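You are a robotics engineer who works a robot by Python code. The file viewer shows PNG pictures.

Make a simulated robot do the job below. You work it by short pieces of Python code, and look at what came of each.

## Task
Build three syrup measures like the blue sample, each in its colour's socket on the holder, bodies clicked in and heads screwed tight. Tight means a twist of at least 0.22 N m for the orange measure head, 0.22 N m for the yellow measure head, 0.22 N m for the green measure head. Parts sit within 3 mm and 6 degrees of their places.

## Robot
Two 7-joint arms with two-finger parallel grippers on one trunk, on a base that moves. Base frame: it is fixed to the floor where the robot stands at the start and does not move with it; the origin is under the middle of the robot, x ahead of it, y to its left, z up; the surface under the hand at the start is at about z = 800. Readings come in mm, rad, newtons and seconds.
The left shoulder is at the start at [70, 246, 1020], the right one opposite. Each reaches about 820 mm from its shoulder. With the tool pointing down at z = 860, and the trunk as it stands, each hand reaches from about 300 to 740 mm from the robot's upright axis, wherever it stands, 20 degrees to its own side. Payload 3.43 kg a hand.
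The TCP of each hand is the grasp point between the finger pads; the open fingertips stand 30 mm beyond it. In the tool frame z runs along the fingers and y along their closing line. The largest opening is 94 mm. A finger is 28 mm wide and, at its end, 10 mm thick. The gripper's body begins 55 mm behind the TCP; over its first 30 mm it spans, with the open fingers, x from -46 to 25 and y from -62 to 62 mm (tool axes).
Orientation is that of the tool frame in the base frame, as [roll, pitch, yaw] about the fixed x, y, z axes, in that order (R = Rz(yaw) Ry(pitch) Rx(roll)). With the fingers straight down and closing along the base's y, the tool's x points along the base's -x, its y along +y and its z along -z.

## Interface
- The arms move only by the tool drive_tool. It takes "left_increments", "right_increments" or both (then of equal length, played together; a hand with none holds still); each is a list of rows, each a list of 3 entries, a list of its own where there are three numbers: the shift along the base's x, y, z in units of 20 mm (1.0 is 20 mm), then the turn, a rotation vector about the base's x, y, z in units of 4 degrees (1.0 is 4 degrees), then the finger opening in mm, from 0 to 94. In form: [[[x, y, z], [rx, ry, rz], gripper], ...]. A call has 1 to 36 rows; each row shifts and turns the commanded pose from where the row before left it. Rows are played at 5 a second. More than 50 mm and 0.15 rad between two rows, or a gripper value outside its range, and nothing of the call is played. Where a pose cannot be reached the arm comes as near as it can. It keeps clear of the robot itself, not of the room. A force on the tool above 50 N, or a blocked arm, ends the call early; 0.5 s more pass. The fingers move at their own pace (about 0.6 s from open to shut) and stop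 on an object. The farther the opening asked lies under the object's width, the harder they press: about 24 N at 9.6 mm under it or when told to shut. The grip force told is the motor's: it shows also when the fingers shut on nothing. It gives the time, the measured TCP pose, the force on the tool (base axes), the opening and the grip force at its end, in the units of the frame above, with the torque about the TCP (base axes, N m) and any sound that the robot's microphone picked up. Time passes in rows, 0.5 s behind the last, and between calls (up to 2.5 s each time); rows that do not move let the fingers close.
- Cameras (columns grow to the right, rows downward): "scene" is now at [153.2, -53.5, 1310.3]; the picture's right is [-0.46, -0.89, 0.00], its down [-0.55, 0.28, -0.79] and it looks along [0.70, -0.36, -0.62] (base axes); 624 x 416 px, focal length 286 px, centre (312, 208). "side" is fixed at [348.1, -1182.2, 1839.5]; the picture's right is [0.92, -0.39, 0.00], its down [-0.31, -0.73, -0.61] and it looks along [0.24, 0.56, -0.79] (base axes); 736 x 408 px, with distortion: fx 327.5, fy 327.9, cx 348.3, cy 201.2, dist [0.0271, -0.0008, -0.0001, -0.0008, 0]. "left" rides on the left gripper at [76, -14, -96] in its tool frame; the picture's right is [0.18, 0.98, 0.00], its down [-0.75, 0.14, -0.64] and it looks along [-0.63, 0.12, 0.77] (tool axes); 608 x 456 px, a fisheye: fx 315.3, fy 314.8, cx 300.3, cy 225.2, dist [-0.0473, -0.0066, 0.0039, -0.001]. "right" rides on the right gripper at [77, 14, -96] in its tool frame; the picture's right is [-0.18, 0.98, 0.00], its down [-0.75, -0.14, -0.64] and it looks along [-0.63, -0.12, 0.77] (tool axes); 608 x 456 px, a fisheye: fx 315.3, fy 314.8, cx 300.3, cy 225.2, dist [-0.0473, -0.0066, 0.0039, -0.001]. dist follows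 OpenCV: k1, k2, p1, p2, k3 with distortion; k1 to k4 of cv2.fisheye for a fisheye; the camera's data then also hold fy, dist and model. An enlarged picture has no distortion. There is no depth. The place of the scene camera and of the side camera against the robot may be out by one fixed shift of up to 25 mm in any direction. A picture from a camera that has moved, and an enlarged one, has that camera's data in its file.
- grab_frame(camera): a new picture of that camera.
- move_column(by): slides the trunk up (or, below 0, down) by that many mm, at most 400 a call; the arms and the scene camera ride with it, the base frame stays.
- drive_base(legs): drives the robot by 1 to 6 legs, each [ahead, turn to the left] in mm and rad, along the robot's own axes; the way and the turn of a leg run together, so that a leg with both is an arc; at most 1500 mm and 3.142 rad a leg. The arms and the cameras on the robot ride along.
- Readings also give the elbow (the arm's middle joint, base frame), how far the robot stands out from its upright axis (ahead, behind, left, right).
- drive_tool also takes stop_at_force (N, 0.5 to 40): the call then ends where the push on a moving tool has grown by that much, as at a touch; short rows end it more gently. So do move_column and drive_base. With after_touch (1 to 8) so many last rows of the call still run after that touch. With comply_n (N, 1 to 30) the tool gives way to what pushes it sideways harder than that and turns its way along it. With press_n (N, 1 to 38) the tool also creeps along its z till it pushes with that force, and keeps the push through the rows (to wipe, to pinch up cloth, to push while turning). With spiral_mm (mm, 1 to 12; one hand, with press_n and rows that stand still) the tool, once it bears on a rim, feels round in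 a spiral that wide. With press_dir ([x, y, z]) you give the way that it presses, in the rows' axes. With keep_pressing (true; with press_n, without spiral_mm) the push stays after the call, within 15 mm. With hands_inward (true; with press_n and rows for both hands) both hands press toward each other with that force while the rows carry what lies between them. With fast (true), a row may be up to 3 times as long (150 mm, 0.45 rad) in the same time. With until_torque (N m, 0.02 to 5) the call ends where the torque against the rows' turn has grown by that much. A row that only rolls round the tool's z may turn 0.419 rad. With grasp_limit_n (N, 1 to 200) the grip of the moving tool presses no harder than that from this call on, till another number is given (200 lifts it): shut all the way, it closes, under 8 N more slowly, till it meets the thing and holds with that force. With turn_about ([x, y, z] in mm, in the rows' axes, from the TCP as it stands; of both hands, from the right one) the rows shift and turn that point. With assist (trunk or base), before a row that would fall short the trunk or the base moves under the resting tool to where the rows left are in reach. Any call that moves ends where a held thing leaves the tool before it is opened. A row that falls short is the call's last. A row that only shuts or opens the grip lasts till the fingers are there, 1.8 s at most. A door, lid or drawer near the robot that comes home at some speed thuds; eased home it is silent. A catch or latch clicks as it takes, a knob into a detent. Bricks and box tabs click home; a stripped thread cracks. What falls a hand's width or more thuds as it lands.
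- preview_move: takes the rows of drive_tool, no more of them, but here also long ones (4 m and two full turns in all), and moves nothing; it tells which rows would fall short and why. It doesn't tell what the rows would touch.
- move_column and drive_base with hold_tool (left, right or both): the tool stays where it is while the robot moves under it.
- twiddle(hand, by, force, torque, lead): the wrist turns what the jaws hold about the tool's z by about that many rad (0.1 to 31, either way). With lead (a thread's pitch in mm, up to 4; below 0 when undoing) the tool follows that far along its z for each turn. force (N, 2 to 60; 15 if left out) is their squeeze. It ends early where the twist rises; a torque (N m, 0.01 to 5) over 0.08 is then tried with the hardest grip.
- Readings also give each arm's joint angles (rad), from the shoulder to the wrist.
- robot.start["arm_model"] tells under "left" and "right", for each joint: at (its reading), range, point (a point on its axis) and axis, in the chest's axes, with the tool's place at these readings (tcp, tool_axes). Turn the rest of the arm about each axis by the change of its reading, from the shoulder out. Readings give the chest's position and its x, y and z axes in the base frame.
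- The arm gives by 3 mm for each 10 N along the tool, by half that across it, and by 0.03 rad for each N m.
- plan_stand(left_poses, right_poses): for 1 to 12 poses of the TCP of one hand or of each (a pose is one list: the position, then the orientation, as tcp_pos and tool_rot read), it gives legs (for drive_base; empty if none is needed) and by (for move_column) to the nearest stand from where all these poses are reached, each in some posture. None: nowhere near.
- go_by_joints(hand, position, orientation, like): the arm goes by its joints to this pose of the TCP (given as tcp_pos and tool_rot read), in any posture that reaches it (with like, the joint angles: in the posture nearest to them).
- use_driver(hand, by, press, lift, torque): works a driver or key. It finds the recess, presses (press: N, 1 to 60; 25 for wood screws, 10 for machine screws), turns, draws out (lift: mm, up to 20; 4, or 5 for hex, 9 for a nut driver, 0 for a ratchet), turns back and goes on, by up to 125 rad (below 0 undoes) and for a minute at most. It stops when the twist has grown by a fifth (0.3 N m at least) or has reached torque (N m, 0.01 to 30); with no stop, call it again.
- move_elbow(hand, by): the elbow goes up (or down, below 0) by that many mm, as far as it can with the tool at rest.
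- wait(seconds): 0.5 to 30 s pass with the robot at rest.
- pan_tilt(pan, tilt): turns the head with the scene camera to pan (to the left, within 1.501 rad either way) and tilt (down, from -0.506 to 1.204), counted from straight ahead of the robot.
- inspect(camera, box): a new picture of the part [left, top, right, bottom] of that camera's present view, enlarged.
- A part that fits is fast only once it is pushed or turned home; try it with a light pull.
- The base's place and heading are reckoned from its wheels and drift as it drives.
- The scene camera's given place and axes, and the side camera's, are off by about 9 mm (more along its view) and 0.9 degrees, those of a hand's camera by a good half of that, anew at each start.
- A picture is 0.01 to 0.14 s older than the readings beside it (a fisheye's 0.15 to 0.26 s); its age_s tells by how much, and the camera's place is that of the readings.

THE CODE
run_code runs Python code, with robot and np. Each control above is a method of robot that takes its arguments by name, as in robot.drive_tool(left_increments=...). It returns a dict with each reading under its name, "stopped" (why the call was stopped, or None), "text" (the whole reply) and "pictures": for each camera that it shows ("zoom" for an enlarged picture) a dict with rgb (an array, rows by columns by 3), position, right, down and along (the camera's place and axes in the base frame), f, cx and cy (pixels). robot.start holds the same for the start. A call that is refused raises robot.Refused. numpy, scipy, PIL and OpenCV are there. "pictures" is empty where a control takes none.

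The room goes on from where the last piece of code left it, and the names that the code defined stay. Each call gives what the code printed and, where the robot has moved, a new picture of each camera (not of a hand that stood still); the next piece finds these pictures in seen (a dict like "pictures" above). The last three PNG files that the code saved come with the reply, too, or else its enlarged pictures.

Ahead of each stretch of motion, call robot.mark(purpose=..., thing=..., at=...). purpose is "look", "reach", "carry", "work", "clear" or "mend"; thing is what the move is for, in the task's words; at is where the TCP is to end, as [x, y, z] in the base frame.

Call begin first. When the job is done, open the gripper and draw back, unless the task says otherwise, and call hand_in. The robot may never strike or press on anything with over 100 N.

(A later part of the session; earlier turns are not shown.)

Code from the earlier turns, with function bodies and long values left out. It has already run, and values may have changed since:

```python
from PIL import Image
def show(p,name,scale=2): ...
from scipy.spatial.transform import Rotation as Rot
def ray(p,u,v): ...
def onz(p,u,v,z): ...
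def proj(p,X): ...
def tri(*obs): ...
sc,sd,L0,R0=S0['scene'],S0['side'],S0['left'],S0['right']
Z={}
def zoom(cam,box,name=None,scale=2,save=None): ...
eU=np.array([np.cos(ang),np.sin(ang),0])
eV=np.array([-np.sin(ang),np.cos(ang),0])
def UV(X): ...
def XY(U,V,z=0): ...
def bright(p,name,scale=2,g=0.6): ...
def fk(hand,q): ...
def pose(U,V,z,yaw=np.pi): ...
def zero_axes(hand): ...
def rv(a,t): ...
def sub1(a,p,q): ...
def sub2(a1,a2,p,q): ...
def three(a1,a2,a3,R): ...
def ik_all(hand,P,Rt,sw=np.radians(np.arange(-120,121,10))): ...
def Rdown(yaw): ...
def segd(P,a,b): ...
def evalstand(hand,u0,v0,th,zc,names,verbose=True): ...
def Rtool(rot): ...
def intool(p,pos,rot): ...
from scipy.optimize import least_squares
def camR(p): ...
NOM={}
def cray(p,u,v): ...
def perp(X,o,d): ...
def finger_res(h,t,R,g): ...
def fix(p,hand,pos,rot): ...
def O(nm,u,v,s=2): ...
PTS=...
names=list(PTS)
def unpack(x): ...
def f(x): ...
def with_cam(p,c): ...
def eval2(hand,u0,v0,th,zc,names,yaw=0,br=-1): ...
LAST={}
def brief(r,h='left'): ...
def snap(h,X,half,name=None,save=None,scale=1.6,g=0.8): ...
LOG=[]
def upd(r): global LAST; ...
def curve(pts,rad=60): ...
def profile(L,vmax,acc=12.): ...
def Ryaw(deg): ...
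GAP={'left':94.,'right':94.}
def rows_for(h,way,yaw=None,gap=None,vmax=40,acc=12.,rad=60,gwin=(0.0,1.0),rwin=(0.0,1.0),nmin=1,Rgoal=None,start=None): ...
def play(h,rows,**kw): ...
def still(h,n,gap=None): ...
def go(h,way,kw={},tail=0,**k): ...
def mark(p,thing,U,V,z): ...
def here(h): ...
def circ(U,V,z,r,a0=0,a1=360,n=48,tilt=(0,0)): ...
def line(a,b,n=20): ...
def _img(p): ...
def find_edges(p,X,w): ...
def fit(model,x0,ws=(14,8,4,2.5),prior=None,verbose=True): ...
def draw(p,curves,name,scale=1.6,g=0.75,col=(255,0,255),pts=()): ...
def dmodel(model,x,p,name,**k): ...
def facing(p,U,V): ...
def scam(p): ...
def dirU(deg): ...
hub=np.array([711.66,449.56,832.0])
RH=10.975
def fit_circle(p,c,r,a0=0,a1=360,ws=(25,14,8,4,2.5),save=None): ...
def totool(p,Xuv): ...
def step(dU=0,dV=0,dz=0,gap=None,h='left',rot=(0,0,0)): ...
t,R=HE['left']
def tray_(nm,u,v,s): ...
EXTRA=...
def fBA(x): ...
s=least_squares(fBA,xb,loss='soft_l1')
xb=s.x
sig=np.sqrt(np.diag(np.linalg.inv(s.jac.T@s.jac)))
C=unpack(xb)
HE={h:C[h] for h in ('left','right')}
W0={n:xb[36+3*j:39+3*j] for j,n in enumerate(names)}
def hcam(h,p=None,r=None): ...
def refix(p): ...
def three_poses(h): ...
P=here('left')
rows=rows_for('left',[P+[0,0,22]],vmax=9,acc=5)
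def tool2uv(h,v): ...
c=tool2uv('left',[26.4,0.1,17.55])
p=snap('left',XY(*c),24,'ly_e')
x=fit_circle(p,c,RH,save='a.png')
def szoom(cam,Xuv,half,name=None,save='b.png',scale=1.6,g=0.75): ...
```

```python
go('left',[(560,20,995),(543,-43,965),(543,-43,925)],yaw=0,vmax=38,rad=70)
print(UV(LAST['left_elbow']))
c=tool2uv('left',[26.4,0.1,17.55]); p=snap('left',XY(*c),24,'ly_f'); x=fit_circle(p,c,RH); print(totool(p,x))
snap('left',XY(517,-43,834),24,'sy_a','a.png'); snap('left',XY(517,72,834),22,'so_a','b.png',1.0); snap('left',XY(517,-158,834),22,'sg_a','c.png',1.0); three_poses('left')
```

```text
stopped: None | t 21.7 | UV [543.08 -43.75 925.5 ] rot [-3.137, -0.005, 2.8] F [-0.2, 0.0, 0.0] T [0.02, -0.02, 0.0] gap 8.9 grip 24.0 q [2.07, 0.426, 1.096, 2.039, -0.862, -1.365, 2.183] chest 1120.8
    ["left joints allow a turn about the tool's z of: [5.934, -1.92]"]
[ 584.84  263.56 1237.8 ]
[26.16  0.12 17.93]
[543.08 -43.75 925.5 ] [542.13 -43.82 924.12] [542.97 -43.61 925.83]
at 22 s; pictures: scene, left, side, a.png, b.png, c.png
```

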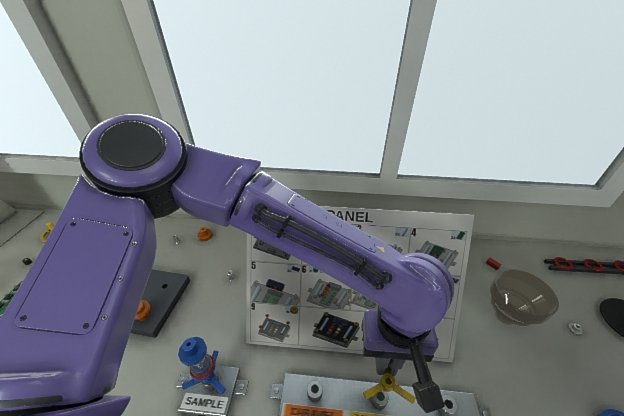

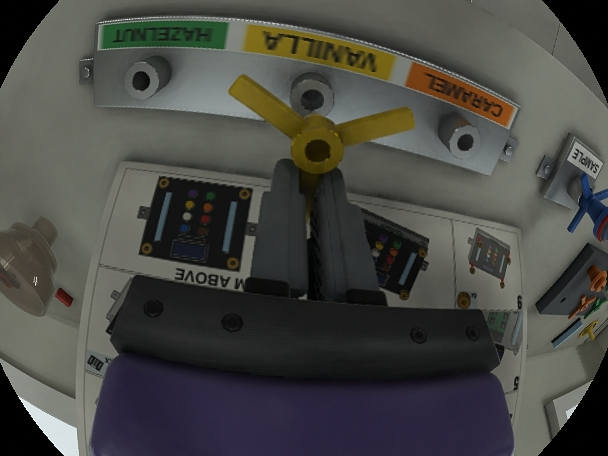

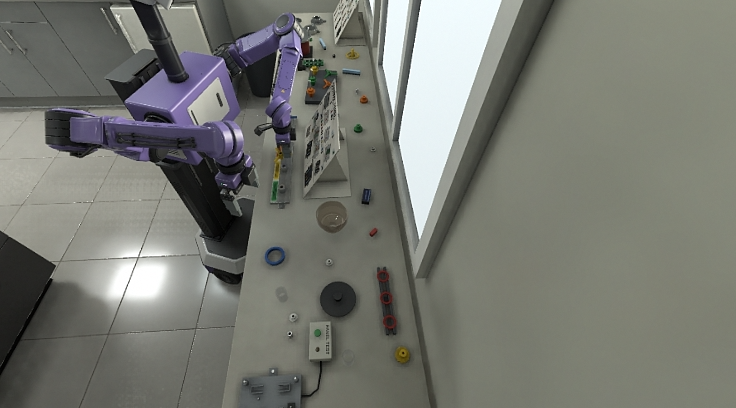

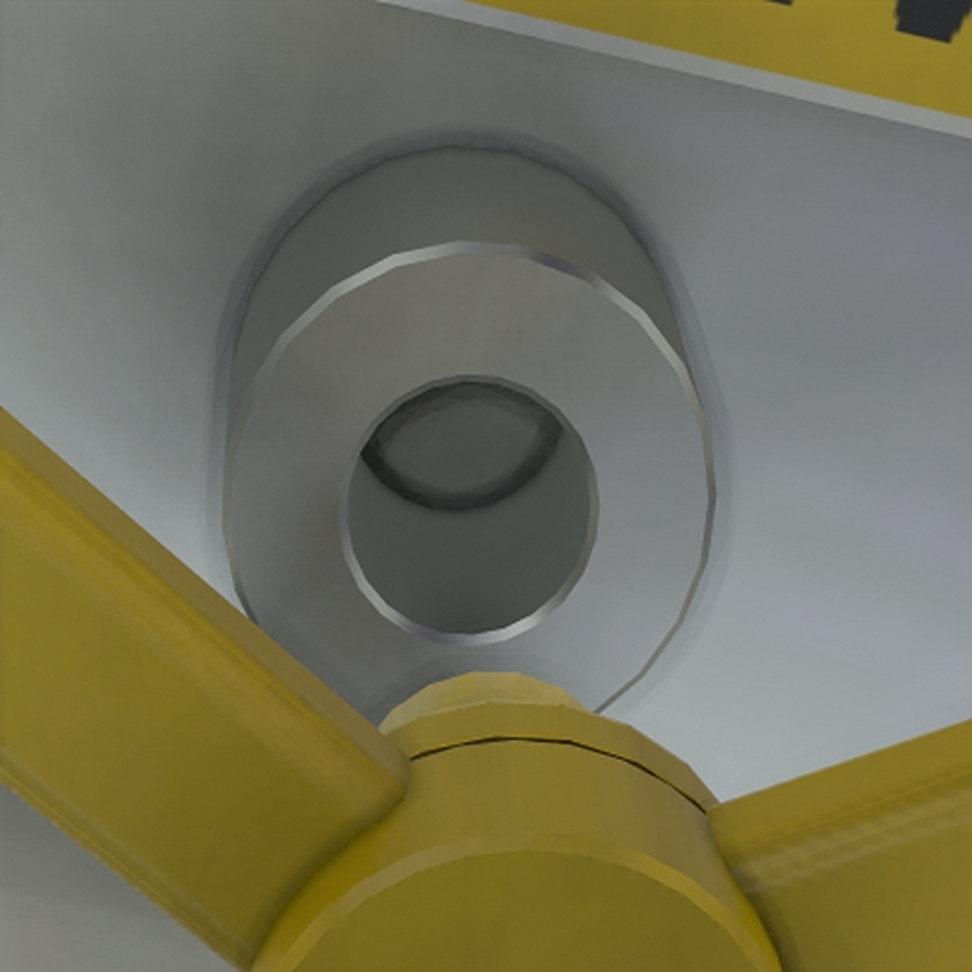

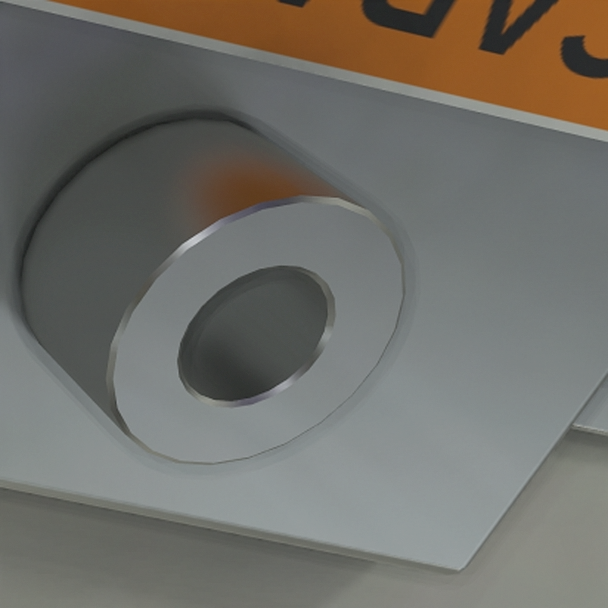

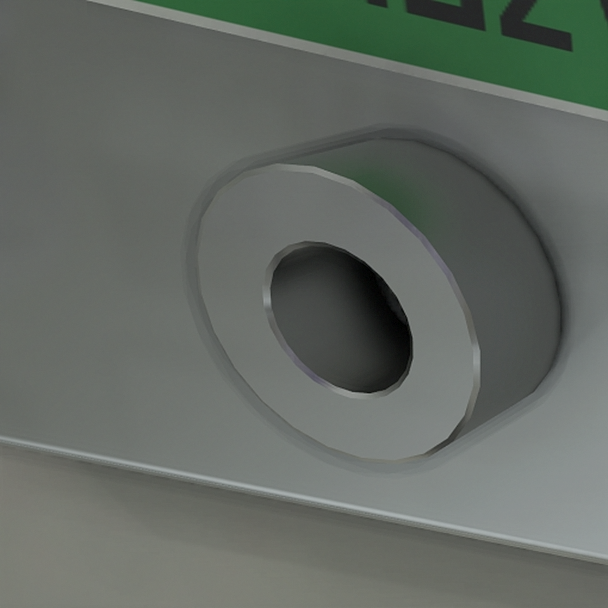

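```python
def fused(h):
    r=LAST; c=robot.grab_frame(camera=h)['pictures'][h]; P,R_,_=fk(h,r[h+'_joint angles']); ax=np.array(r['chest axes'])
    Rc=Rot.from_matrix(camR(c)@NOM[h][1].T); Rr=Rot.from_euler('xyz',r[h+'_tool_rot']); Rf=Rot.from_matrix(ax.T@R_)
    return [(np.array(r[h+'_tcp_pos']),Rr),(c['position']-Rc.as_matrix()@NOM[h][0],Rc),(np.array(r['chest position'])+ax.T@P,Rf)]
def tiltof(R):
    z=R.as_matrix()[:,2]; xx=-R.as_matrix()[:,0]; return np.degrees([z@eU,z@eV,np.arctan2(xx@eV,xx@eU)])
for P,R in fused('left'): print(UV(P),tiltof(R))
ps=[Z['so_a'],Z['sy_a'],Z['sg_a']]
c0=[UV(onz(ps[0],257,336,834)),UV(onz(ps[1],470/1.6,510/1.6,834)),UV(onz(ps[2],337,320,834))]; print(c0)
print(np.linalg.norm(onz(ps[1],341/1.6,510/1.6,834)-onz(ps[1],599/1.6,510/1.6,834)),np.linalg.norm(onz(ps[1],225/1.6,505/1.6,834)-onz(ps[1],716/1.6,505/1.6,834)))
ims=[];XS=[]
for p,c in zip(ps,c0):
    m=lambda x:[(p,circ(x[0],x[1],834,x[2])),(p,circ(x[0],x[1],834,x[3],60,300))]
    x=fit(m,[c[0],c[1],7.3,13.6],ws=(6,4,2.5)); XS.append(x); ims.append(dmodel(m,x,p,None,scale=0.9))
Image.fromarray(np.hstack(ims)).save('a.png')
print([np.linalg.norm(XS[i+1][:2]-XS[i][:2]) for i in (0,1)],UV(ps[0]['position']))
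```

```text
[543.08 -43.75 925.5 ] [-0.29 -0.26  0.06]
[542.13 -43.82 924.12] [-0.19 -0.13  0.12]
[542.97 -43.61 925.83] [-0.29 -0.27  0.04]
[array([517.94,  71.21, 834.  ]), array([516.3 , -43.52, 834.  ]), array([ 514.68, -158.68,  834.  ])]
14.517503886400602 27.60235043668551
fit [518.16  71.23   7.33  13.37] med res 0.27
fit [516.2  -43.49   7.01  13.77] med res 0.84
fit [ 514.66 -158.22    6.94   13.82] med res 0.39
[np.float64(114.73410426531619), np.float64(114.74095762054039)] [ 462.23  -61.12 1024.46]
at 22 s; pictures: a.png
```

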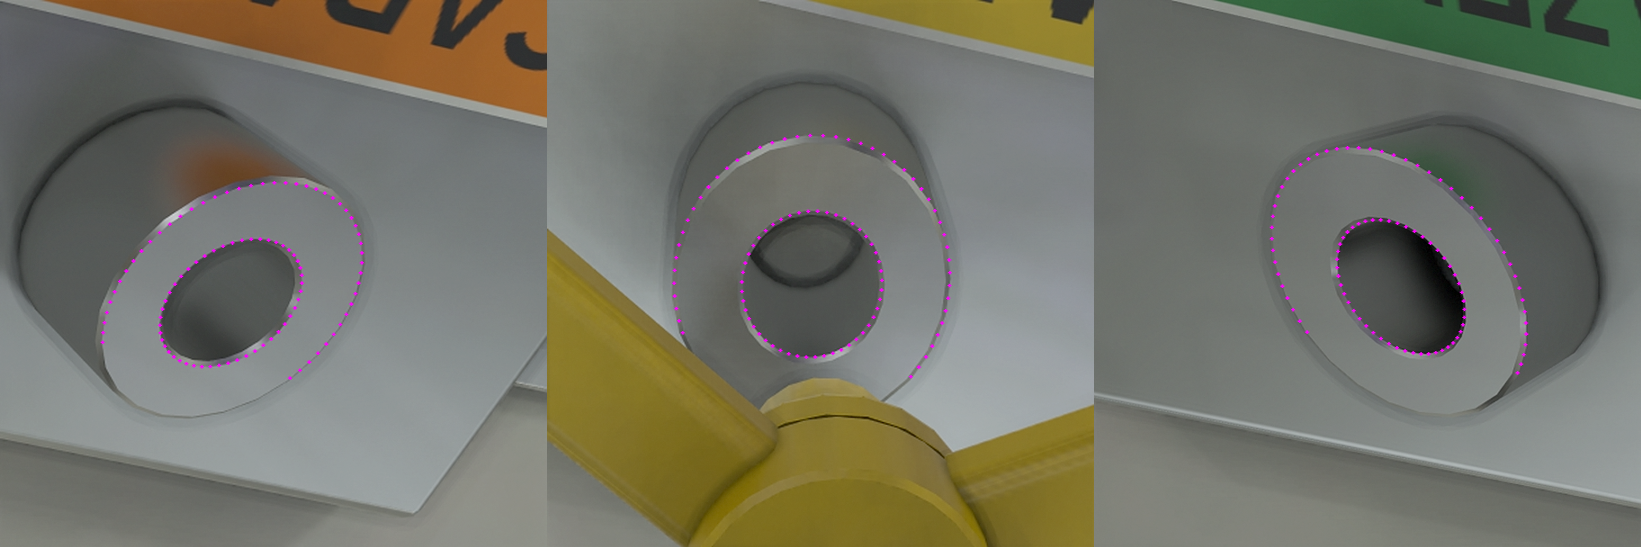

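```python
def fusedR(h): return Rot.concatenate([R for P,R in fused(h)]).mean().as_matrix()
def rows_for(h,way,yaw=None,gap=None,vmax=40,acc=12.,rad=60,gwin=(0.0,1.0),rwin=(0.0,1.0),nmin=1,Rgoal=None,start=None):
    P0=np.array(LAST[h+'_tcp_pos']) if start is None else start
    c=curve([P0]+[XY(*w) for w in way],rad); sl=np.r_[0,np.cumsum(np.linalg.norm(np.diff(c,axis=0),axis=1))]
    w=np.zeros(3)
    if yaw is not None: Rgoal=Ryaw(yaw)
    if Rgoal is not None: w=Rot.from_matrix(Rgoal@fusedR(h).T).as_rotvec()
    while True:
        fr=profile(sl[-1],vmax,acc)
        if len(fr)<nmin: fr=(1-np.cos(np.pi*np.arange(1,nmin+1)/nmin))/2
        rf=np.clip((np.r_[0,fr]-rwin[0])/(rwin[1]-rwin[0]),0,1)
        if np.diff(rf).max()*np.linalg.norm(w)<0.13: break
        nmin=len(fr)+1
    P=np.stack([np.interp(np.r_[0,fr]*sl[-1],sl,c[:,k]) for k in range(3)],1)
    g0=GAP[h]; g1=g0 if gap is None else gap
    gf=np.clip((fr-gwin[0])/(gwin[1]-gwin[0]),0,1)
    return [[[float(a) for a in (P[i+1]-P[i])/20],[float(a) for a in np.degrees(w*(rf[i+1]-rf[i]))/4],float(g0+(g1-g0)*gf[i])] for i in range(len(fr))]
def tcp_for(target,off,yaw): return UV(XY(*target)-Ryaw(yaw)@np.array(off,float))
HY=-0.87
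SOCK=dict(o=np.array([518.3,71.5,833.6]),y=np.array([516.32,-43.45,833.6]),g=np.array([514.8,-158.45,833.6]))
g=tcp_for(SOCK['y']+[0,0,22],[25.85,0.1,31.3],HY); print(g)
go('left',[g],yaw=HY,vmax=15,acc=7)
for P,R in fused('left'): print(UV(P),tiltof(R))
c=tool2uv('left',[26.2,0.1,18]); p=snap('left',XY(*(c-[0,0,14])),28,'ly_g'); x=fit_circle(p,c,RH); print(x,totool(p,x))
a=facing(p,*SOCK['y'][:2])
m=lambda x:[(p,circ(x[0],x[1],x[2],13.85,a-70,a+70)),(p,circ(x[0],x[1],x[2]-22,13.85,a-40,a+40,20))]
draw(p,[circ(*x,RH),circ(*SOCK['y'],13.85),circ(*SOCK['y'],7.1)],'a.png')
szoom('side',SOCK['y']+[0,0,15],90,save='c.png');
```

```text
[542.17 -43.94 886.9 ]
stopped: None | t 23.1 | UV [542.52 -42.78 884.9 ] rot [-3.14, 0.007, 2.784] F [-0.8, 0.4, 0.2] T [-0.02, 0.0, 0.0] gap 8.9 grip 23.4 q [1.993, 0.396, 1.052, 2.033, -0.99, -1.299, 2.192] chest 1121.0
    ["left joints allow a turn about the tool's z of: [5.585, -1.745]"]
[542.52 -42.78 884.9 ] [ 0.4  -0.1  -0.85]
[541.71 -42.92 885.54] [ 0.32  0.09 -0.94]
[542.17 -43.66 886.38] [ 0.27 -0.13 -0.89]
[516.38 -42.32 867.04] [26.27  0.1  17.68]
at 23 s; pictures: scene, left, side, a.png, c.png
```

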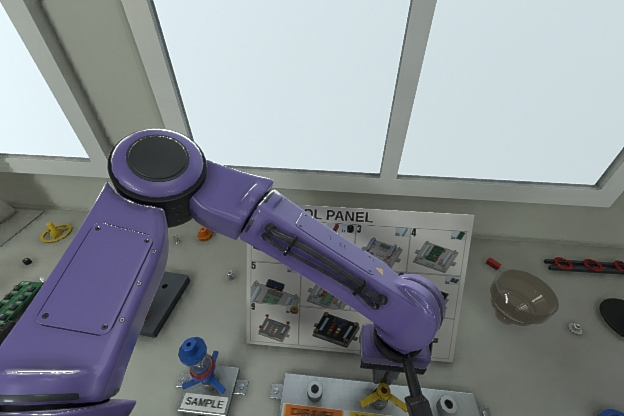

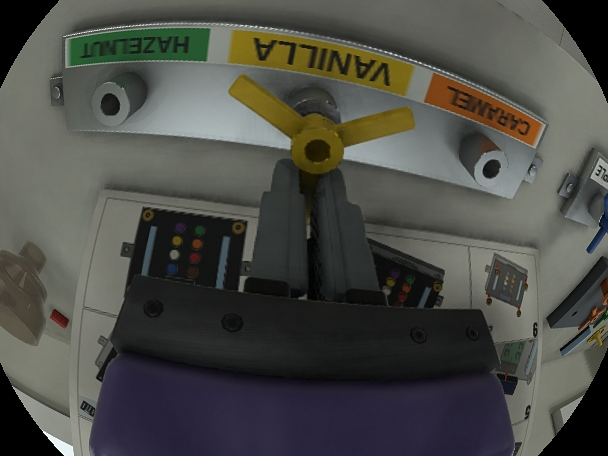

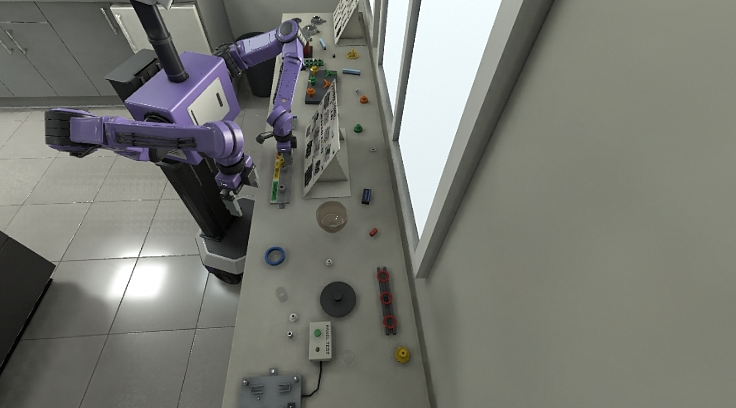

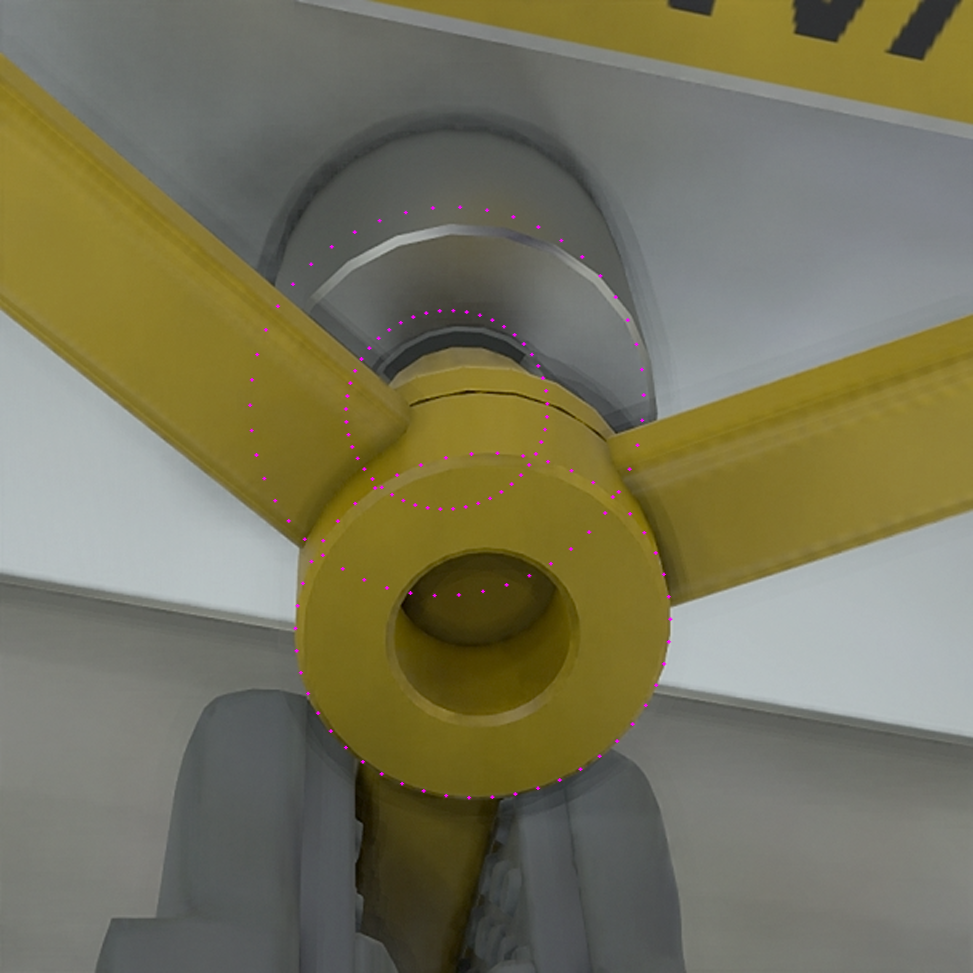

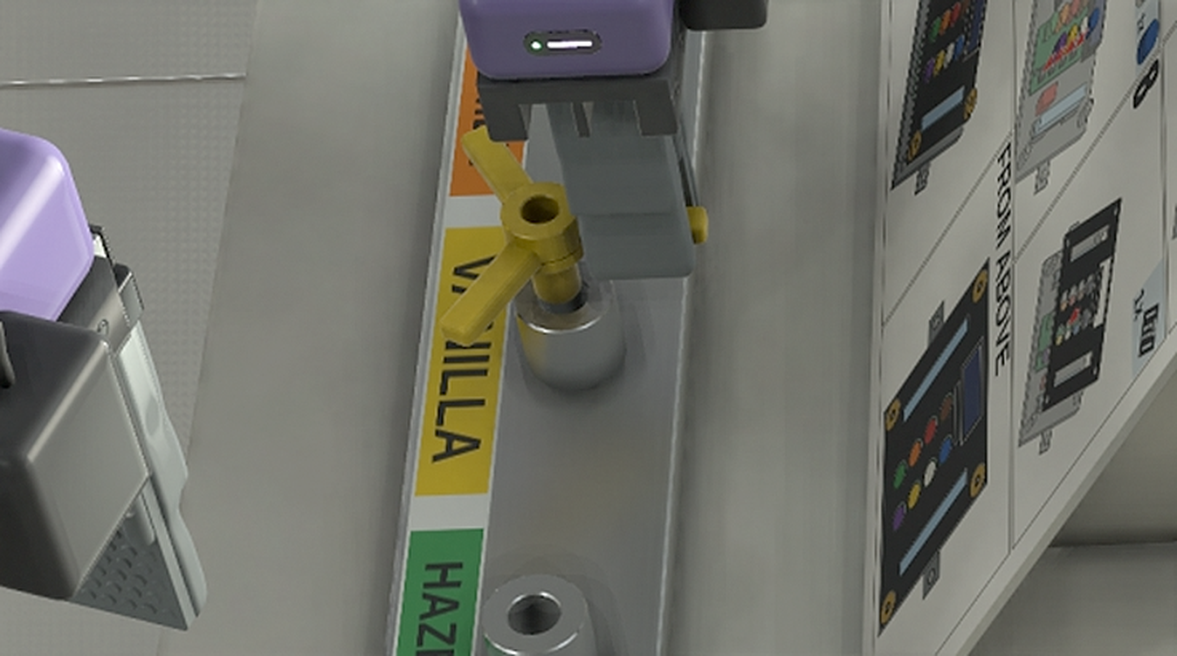

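```python
def sock_pts(p,c,z=833.6):
    m=lambda x:[(p,circ(x[0],x[1],z,7.1)),(p,circ(x[0],x[1],z,13.65))]
    best=None
    x=fit(m,c[:2],ws=(30,20,12,6),verbose=False); return x,dmodel(m,x,p,None,scale=0.9)
po=snap('left',XY(*SOCK['o']),22); pg=snap('left',XY(*SOCK['g']),22)
xo,io=sock_pts(po,SOCK['o']+[1,1,0]); xg,ig=sock_pts(pg,SOCK['g']+[1,1,0]); Image.fromarray(np.hstack([io,ig])).save('a.png')
cam=UV(po['position']); k=230/np.linalg.norm(xo-xg); mid=cam+(np.r_[(xo+xg)/2,833.6]-cam)*k; print(xo,xg,k,mid)
p=Z['ly_g']; hubt=fit_circle(p,tool2uv('left',[26.2,0.1,18]),RH); print(hubt)
draw(p,[circ(*hubt,RH),circ(*mid,13.85),circ(*mid,7.1),circ(hubt[0],hubt[1],hubt[2]-13.4,11,120,260,20),circ(hubt[0],hubt[1],hubt[2]-13.4-17,6.5,120,260,20)],'b.png')
```

```text
[518.61  72.29] [ 515.64 -157.13] 1.0024524989634533 [517.26 -42.38 833.23]
[516.38 -42.32 867.04]
at 23 s; pictures: a.png, b.png
```

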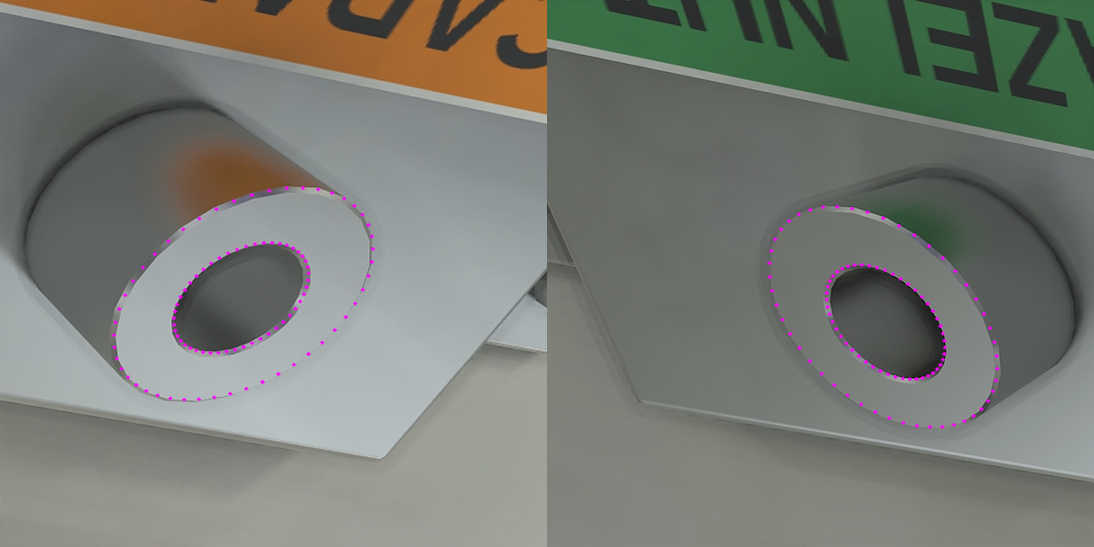

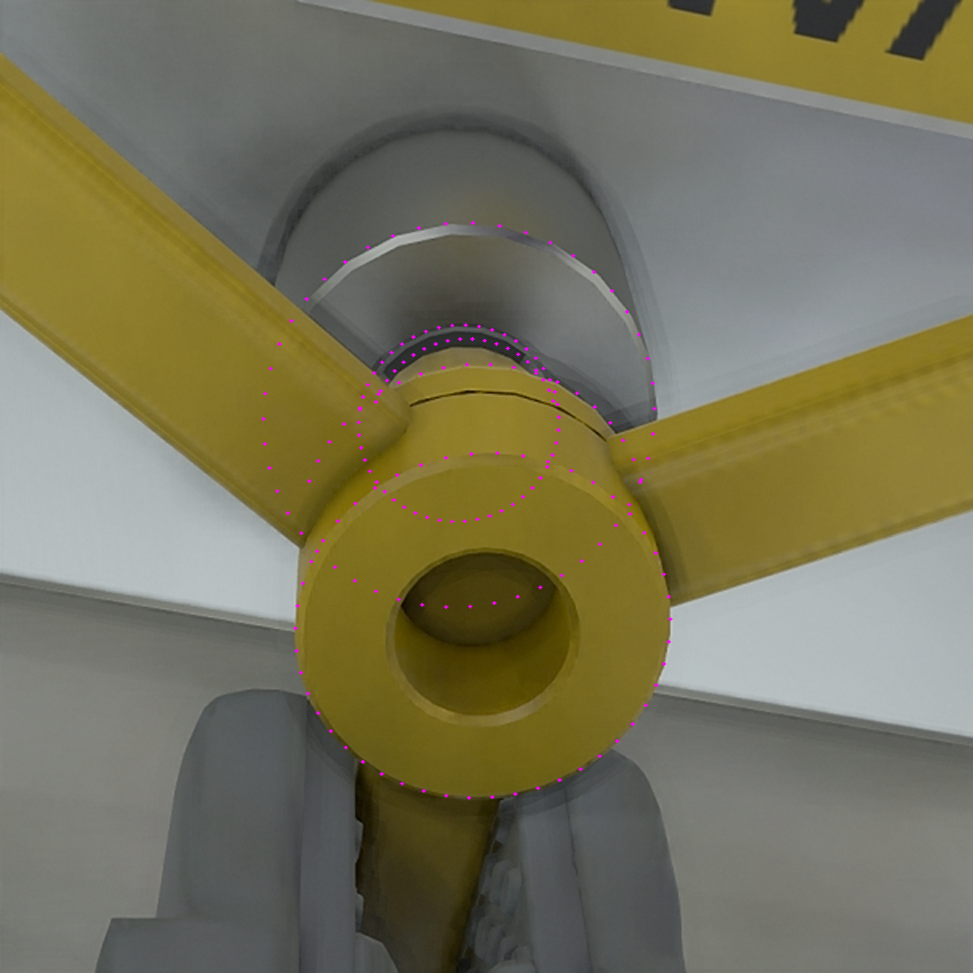

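```python
mark('carry','yellow lever into its socket',*(here('left')+[0.5,0,-20.5]))
rows=[step(0.55,0,-1)]+[step(0,0,-2.0)]*3+[step(0,0,-3)]*4+[step(0,0,-1.3)]*2
play('left',rows,stop_at_force=5)
c=tool2uv('left',[26.2,0.1,18]); p=snap('left',XY(*(c-[0,0,10])),28,'ly_h'); x=fit_circle(p,c,RH,save='a.png'); print(x,totool(p,x))
szoom('side',SOCK['y']+[0,0,15],70,save='c.png',scale=1.2);
```

```text
stopped: None | t 25.3 | UV [544.74 -43.05 865.7 ] rot [-3.14, 0.003, 2.782] F [0.4, 0.6, 1.6] T [0.06, 0.03, -0.01] gap 8.9 grip 24.1 q [1.96, 0.379, 1.021, 2.018, -1.042, -1.257, 2.187] chest 1121.0
    ["left joints allow a turn about the tool's z of: [5.585, -1.745]"]
[518.53 -42.58 847.95] [26.27  0.05 17.67]
at 25 s; pictures: scene, left, side, a.png, c.png
```

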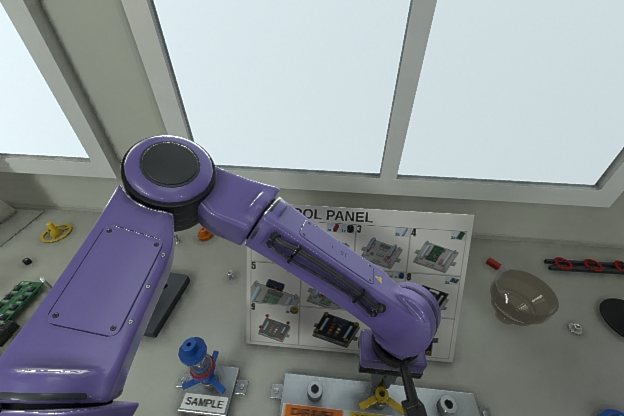

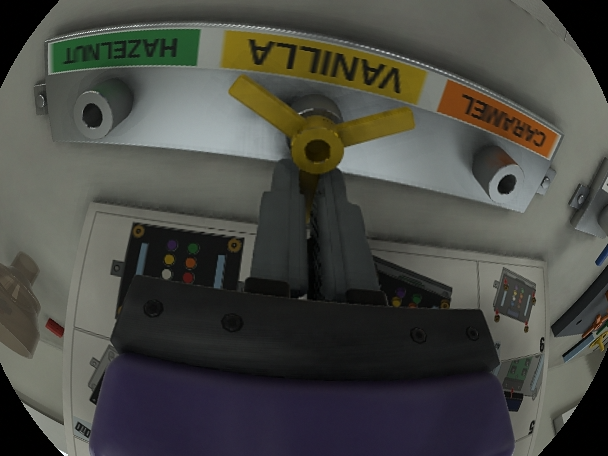

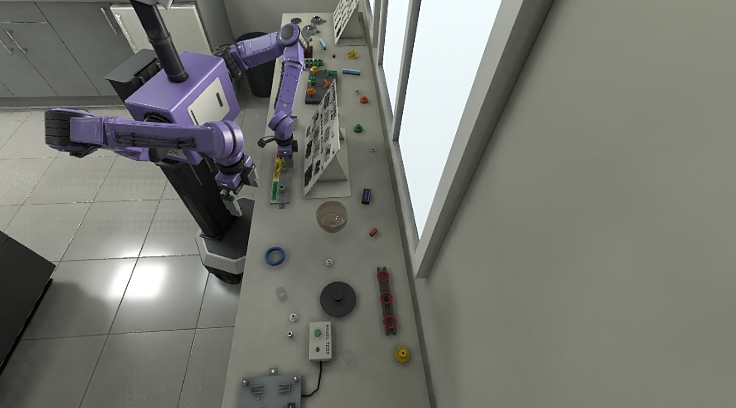

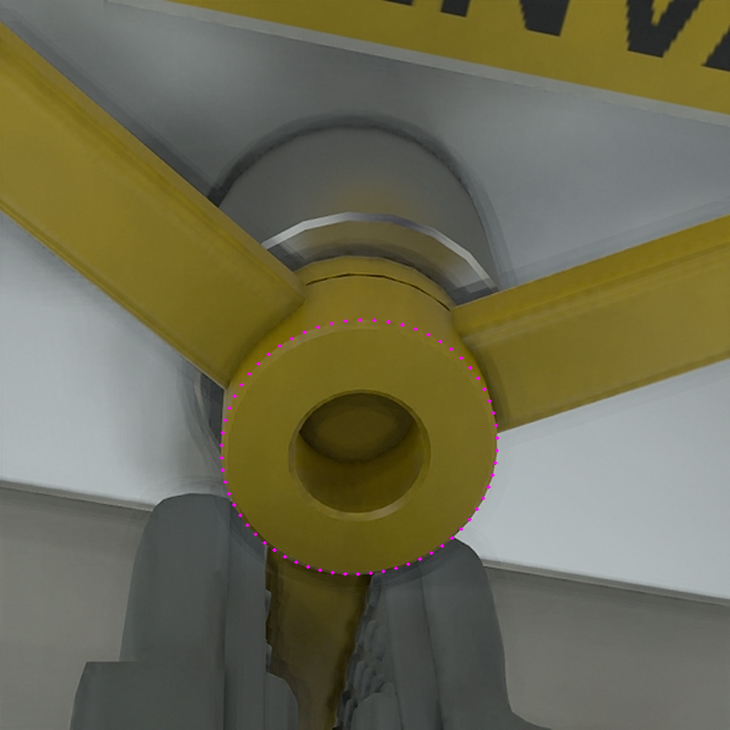

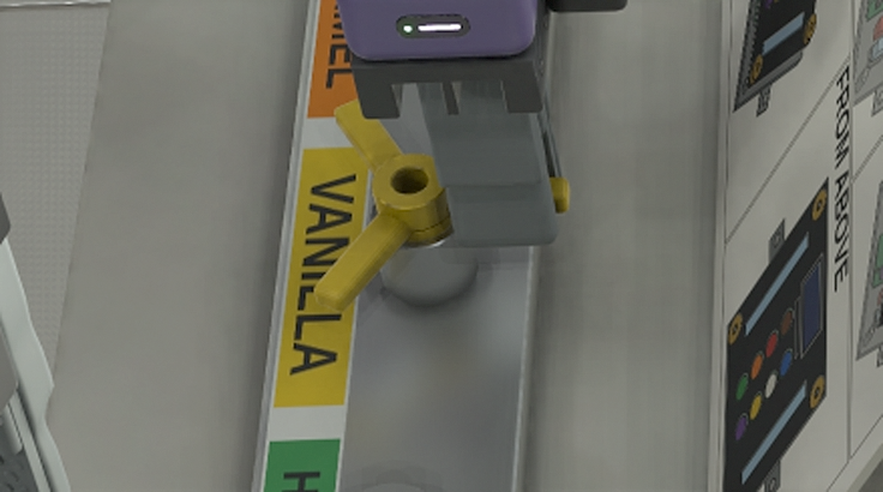

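```python
LEV=dict(y=np.array([710.9,449.4,833.3]),o=np.array([720.4,548.9,833.3]),g=np.array([729.9,648.5,833.3])); TY=-5.45
LOFF=np.array([26.5,0,18.6])
def gomulti(h,pre,way,kw={},**k):
    # pre: rows played first (relative), then a flowing path
    d=sum((np.array(r[0])*20 for r in pre),np.zeros(3)); g0=GAP[h]
    if pre: GAP[h]=pre[-1][2]
    rows=rows_for(h,way,start=np.array(LAST[h+'_tcp_pos'])+d,**k); GAP[h]=g0
    rows=pre+rows
    assert len(rows)<=36,len(rows)
    return play(h,rows,**kw)
def lever_approach(c,name):
    P=here('left'); g=tcp_for(LEV[c],LOFF,TY)
    mark('clear','lever in its socket',*(P+[0,0,30]))
    play('left',still('left',1,22)+[step(0,0,4,22),step(0,0,12,22),step(0,0,20,22)])
    mark('reach',name,*g)
    go('left',[(P[0]+5,P[1]+10,985),(600,190,1000),(g[0]-8,g[1]-40,985),g+[0,0,75],g+[0,0,28]],yaw=TY,gap=24,vmax=45,rad=70)
    p=snap('left',XY(*LEV[c]),22); x=fit_circle(p,LEV[c],RH,ws=(40,25,14,8,4,2.5),save='a.png'); print(x,totool(p,x)); return x
hubm=lever_approach('o','orange lever')
```

```text
stopped: None | t 27.0 | UV [543.69 -44.27 901.1 ] rot [-3.14, 0.003, 2.782] F [0.1, -0.3, 0.3] T [-0.06, -0.01, 0.01] gap 22.0 grip 0.1 q [2.019, 0.408, 1.07, 2.035, -0.946, -1.326, 2.185] chest 1121.2
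    ["left joints allow a turn about the tool's z of: [5.934, -1.745]"]
stopped: None | t 31.6 | UV [746.35 547.12 879.8 ] rot [3.141, -0.001, 2.708] F [0.0, 0.9, 0.3] T [-0.02, 0.02, -0.04] gap 23.2 grip 0.0 q [2.641, 1.852, 0.637, 1.419, -1.159, -2.026, 0.628] chest 1118.5
    ["left joints allow a turn about the tool's z of: [3.665, -2.443]"]
[720.16 549.32 833.65] [26.23 -0.21 46.17]
at 32 s; pictures: scene, left, side, a.png
```

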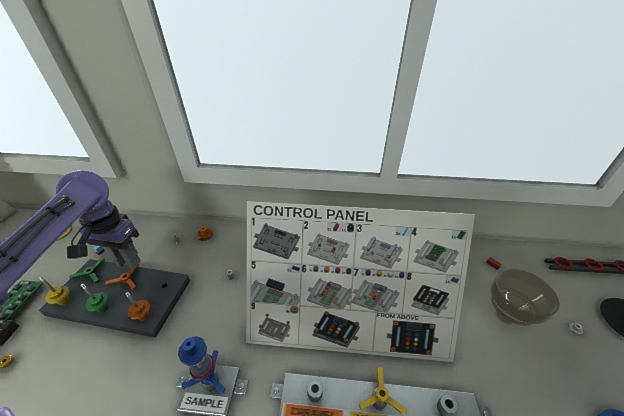

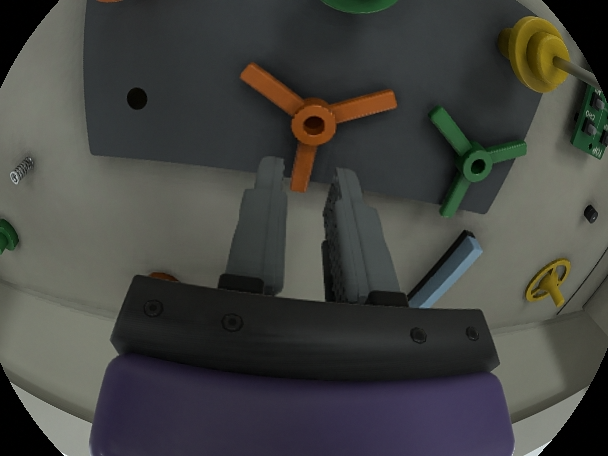

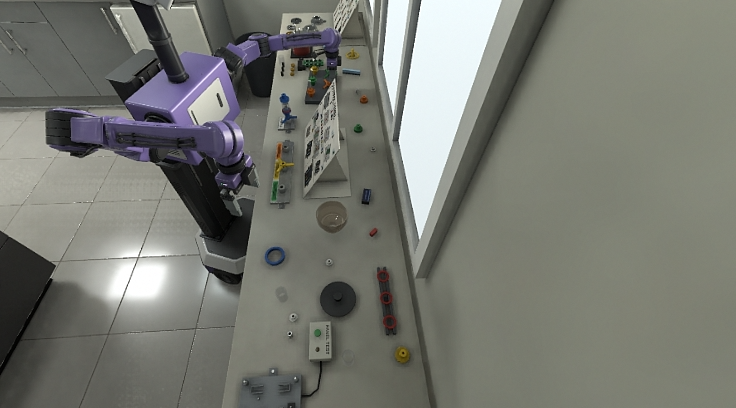

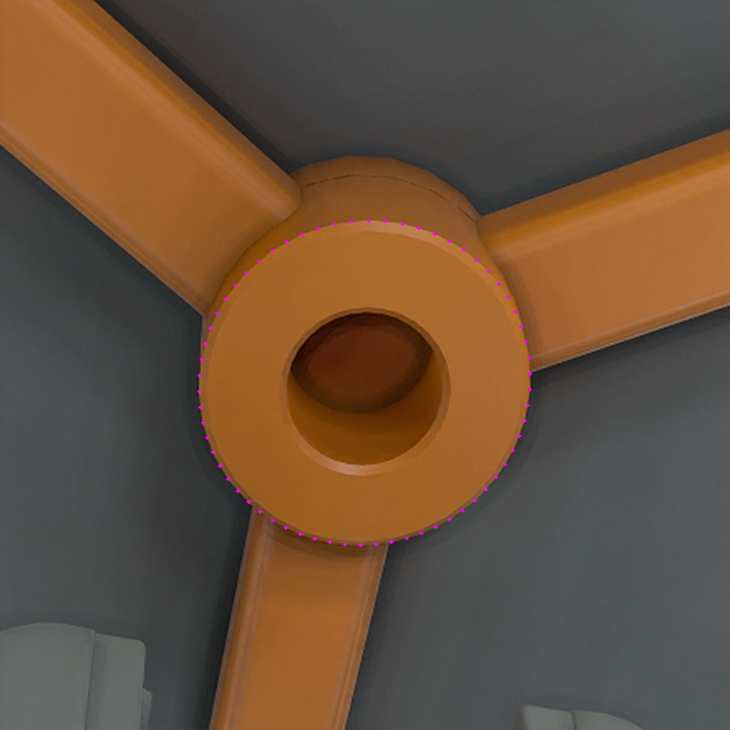

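```python
def lever_pick_carry(hubm,c,name):
    g=tcp_for(hubm,LOFF,TY)
    rows=rows_for('left',[g],gap=18,vmax=12,acc=6)+still('left',2,0)
    play('left',rows)
    assert 7<LAST['left_finger_gap']<11
    t=tcp_for(SOCK[c]+[0,0,23],[26.2,0.1,32],HY)
    mark('carry',name,*(t-[0,0,23]))
    P=here('left')
    play('left',rows_for('left',[P+[0,0,22]],vmax=9,acc=5),stop_at_force=12)
    assert not LAST['stopped']
    go('left',[(P[0],P[1],975),(700,430,1000),(600,200,1005),(t[0]+2,t[1]+8,975),t],yaw=HY,vmax=42,rad=70)
    return lever_measure(c)
def lever_measure(c):
    ch=tool2uv('left',[26.4,0.1,18.6]); p=snap('left',XY(*(ch-[0,0,14])),28); x=fit_circle(p,ch,RH); print('hub',x,totool(p,x))
    # own socket: near arcs of rim, with depth from the other open socket / tab
    a=facing(p,*SOCK[c][:2])
    m=lambda y:[(p,circ(y[0],y[1],y[2],13.75,a-62,a+62)),(p,circ(y[0],y[1],y[2],7.1,a-50,a+50,16)),(p,circ(y[0],y[1],y[2]-22,13.85,a-50,a+50,24))]
    globals()['pp']=p
    draw(p,[circ(*x,RH),circ(*SOCK[c],13.85),circ(*SOCK[c],7.1)],'a.png')
    return x
SOCK=dict(o=np.array([518.6,71.8,833.4]),y=np.array([517.0,-43.1,833.4]),g=np.array([515.4,-158.1,833.4]))
hubt=lever_pick_carry(hubm,'o','orange lever')
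for P,R in fused('left'): print(UV(P),tiltof(R))
```

```text
stopped: None | t 33.5 | UV [747.28 546.6  853.  ] rot [3.139, -0.004, 2.707] F [-0.1, 1.1, 0.8] T [0.03, 0.02, 0.01] gap 9.2 grip 24.2 q [2.606, 1.841, 0.581, 1.401, -1.197, -1.899, 0.565] chest 1118.6
    ["left joints allow a turn about the tool's z of: [3.665, -2.443]"]
stopped: None | t 35.0 | UV [746.15 547.37 874.  ] rot [3.141, -0.002, 2.706] F [0.5, -0.2, -0.5] T [-0.03, -0.01, 0.01] gap 9.2 grip 23.8 q [2.583, 1.834, 0.654, 1.415, -1.157, -1.976, 0.606] chest 1118.6
    ["left joints allow a turn about the tool's z of: [3.665, -2.443]"]
stopped: None | t 39.3 | UV [544.18  69.83 888.7 ] rot [3.138, 0.0, 2.779] F [0.3, 0.9, -0.6] T [0.01, 0.0, -0.02] gap 9.2 grip 24.0 q [2.012, 0.852, 1.009, 2.347, -1.098, -1.447, 2.161] chest 1117.3
    ["left joints allow a turn about the tool's z of: [5.411, -2.443]"]
hub [518.27  70.49 870.57] [25.92  0.08 18.13]
[544.18  69.83 888.7 ] [ 0.    0.21 -1.14]
[542.64  69.83 889.2 ] [ 0.09  0.43 -1.16]
[544.75  69.07 888.2 ] [ 0.07  0.22 -1.13]
at 39 s; pictures: scene, left, side, a.png
```

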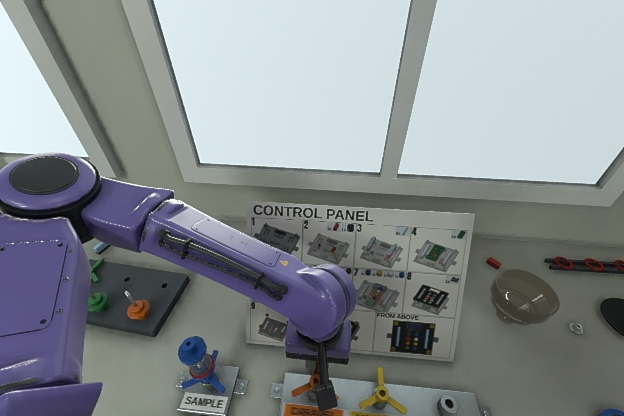

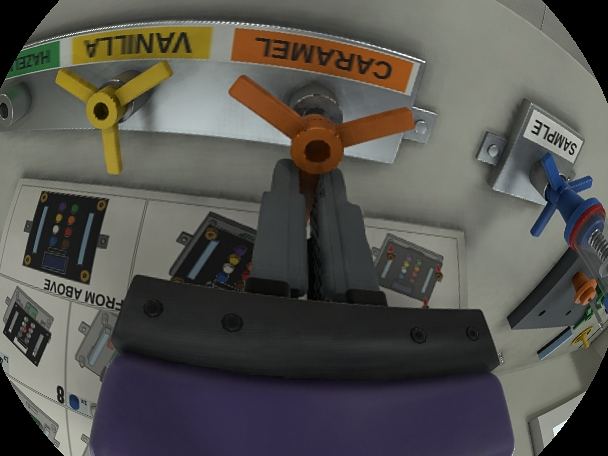

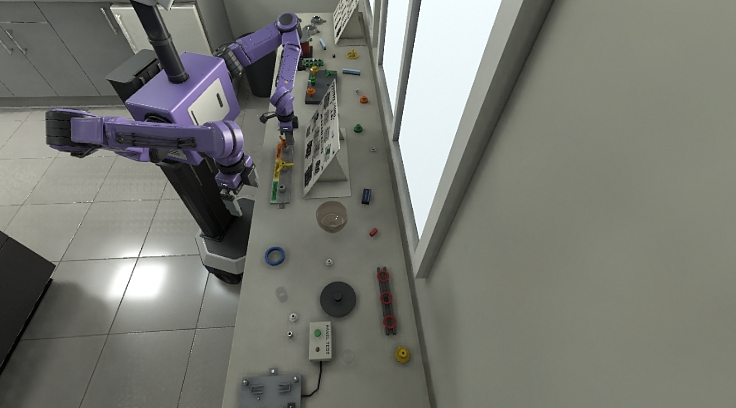

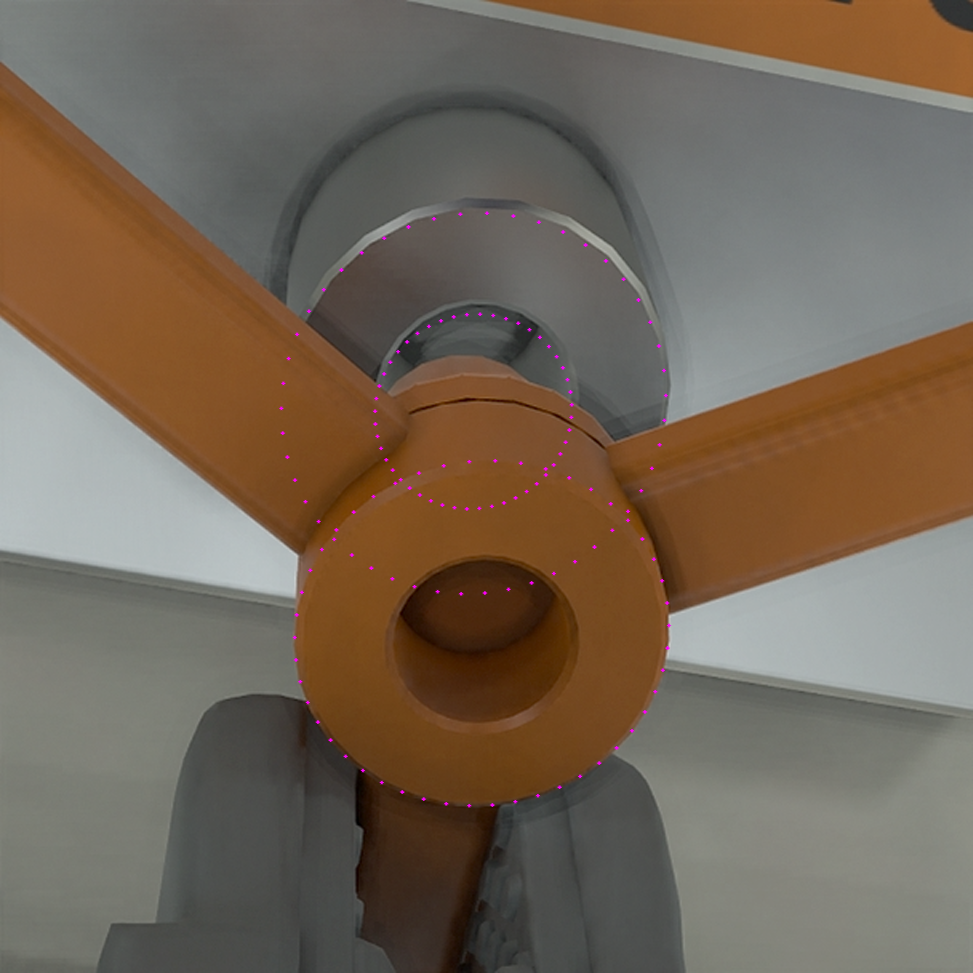

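```python
def socket_here(p,c,z):
    a=facing(p,*SOCK[c][:2])
    m=lambda y:[(p,circ(y[0],y[1],z,13.7,a-50,a+75)),(p,circ(y[0],y[1],z,7.15,a-50,a+60,20))]
    return m
py=snap('left',XY(*(SOCK['y']+[0,0,13.4])),18); xy=fit_circle(py,SOCK['y']+[0,0,13.4],RH,ws=(40,25,14,8,4,2.5),save='b.png'); print('yellow hub',xy)
zs=xy[2]-13.4
m=socket_here(pp,'o',zs); xs=fit(m,[517.9,72.1],ws=(12,8,4)); dmodel(m,xs,pp,'a.png'); print(xs,zs,np.linalg.norm(xs-xy[:2]))
```

```text
yellow hub [516.26 -43.49 847.79]
fit [517.76  71.95] med res 0.62
[517.76  71.95] 834.3936270109708 115.44911425419299
at 39 s; pictures: b.png, a.png
```

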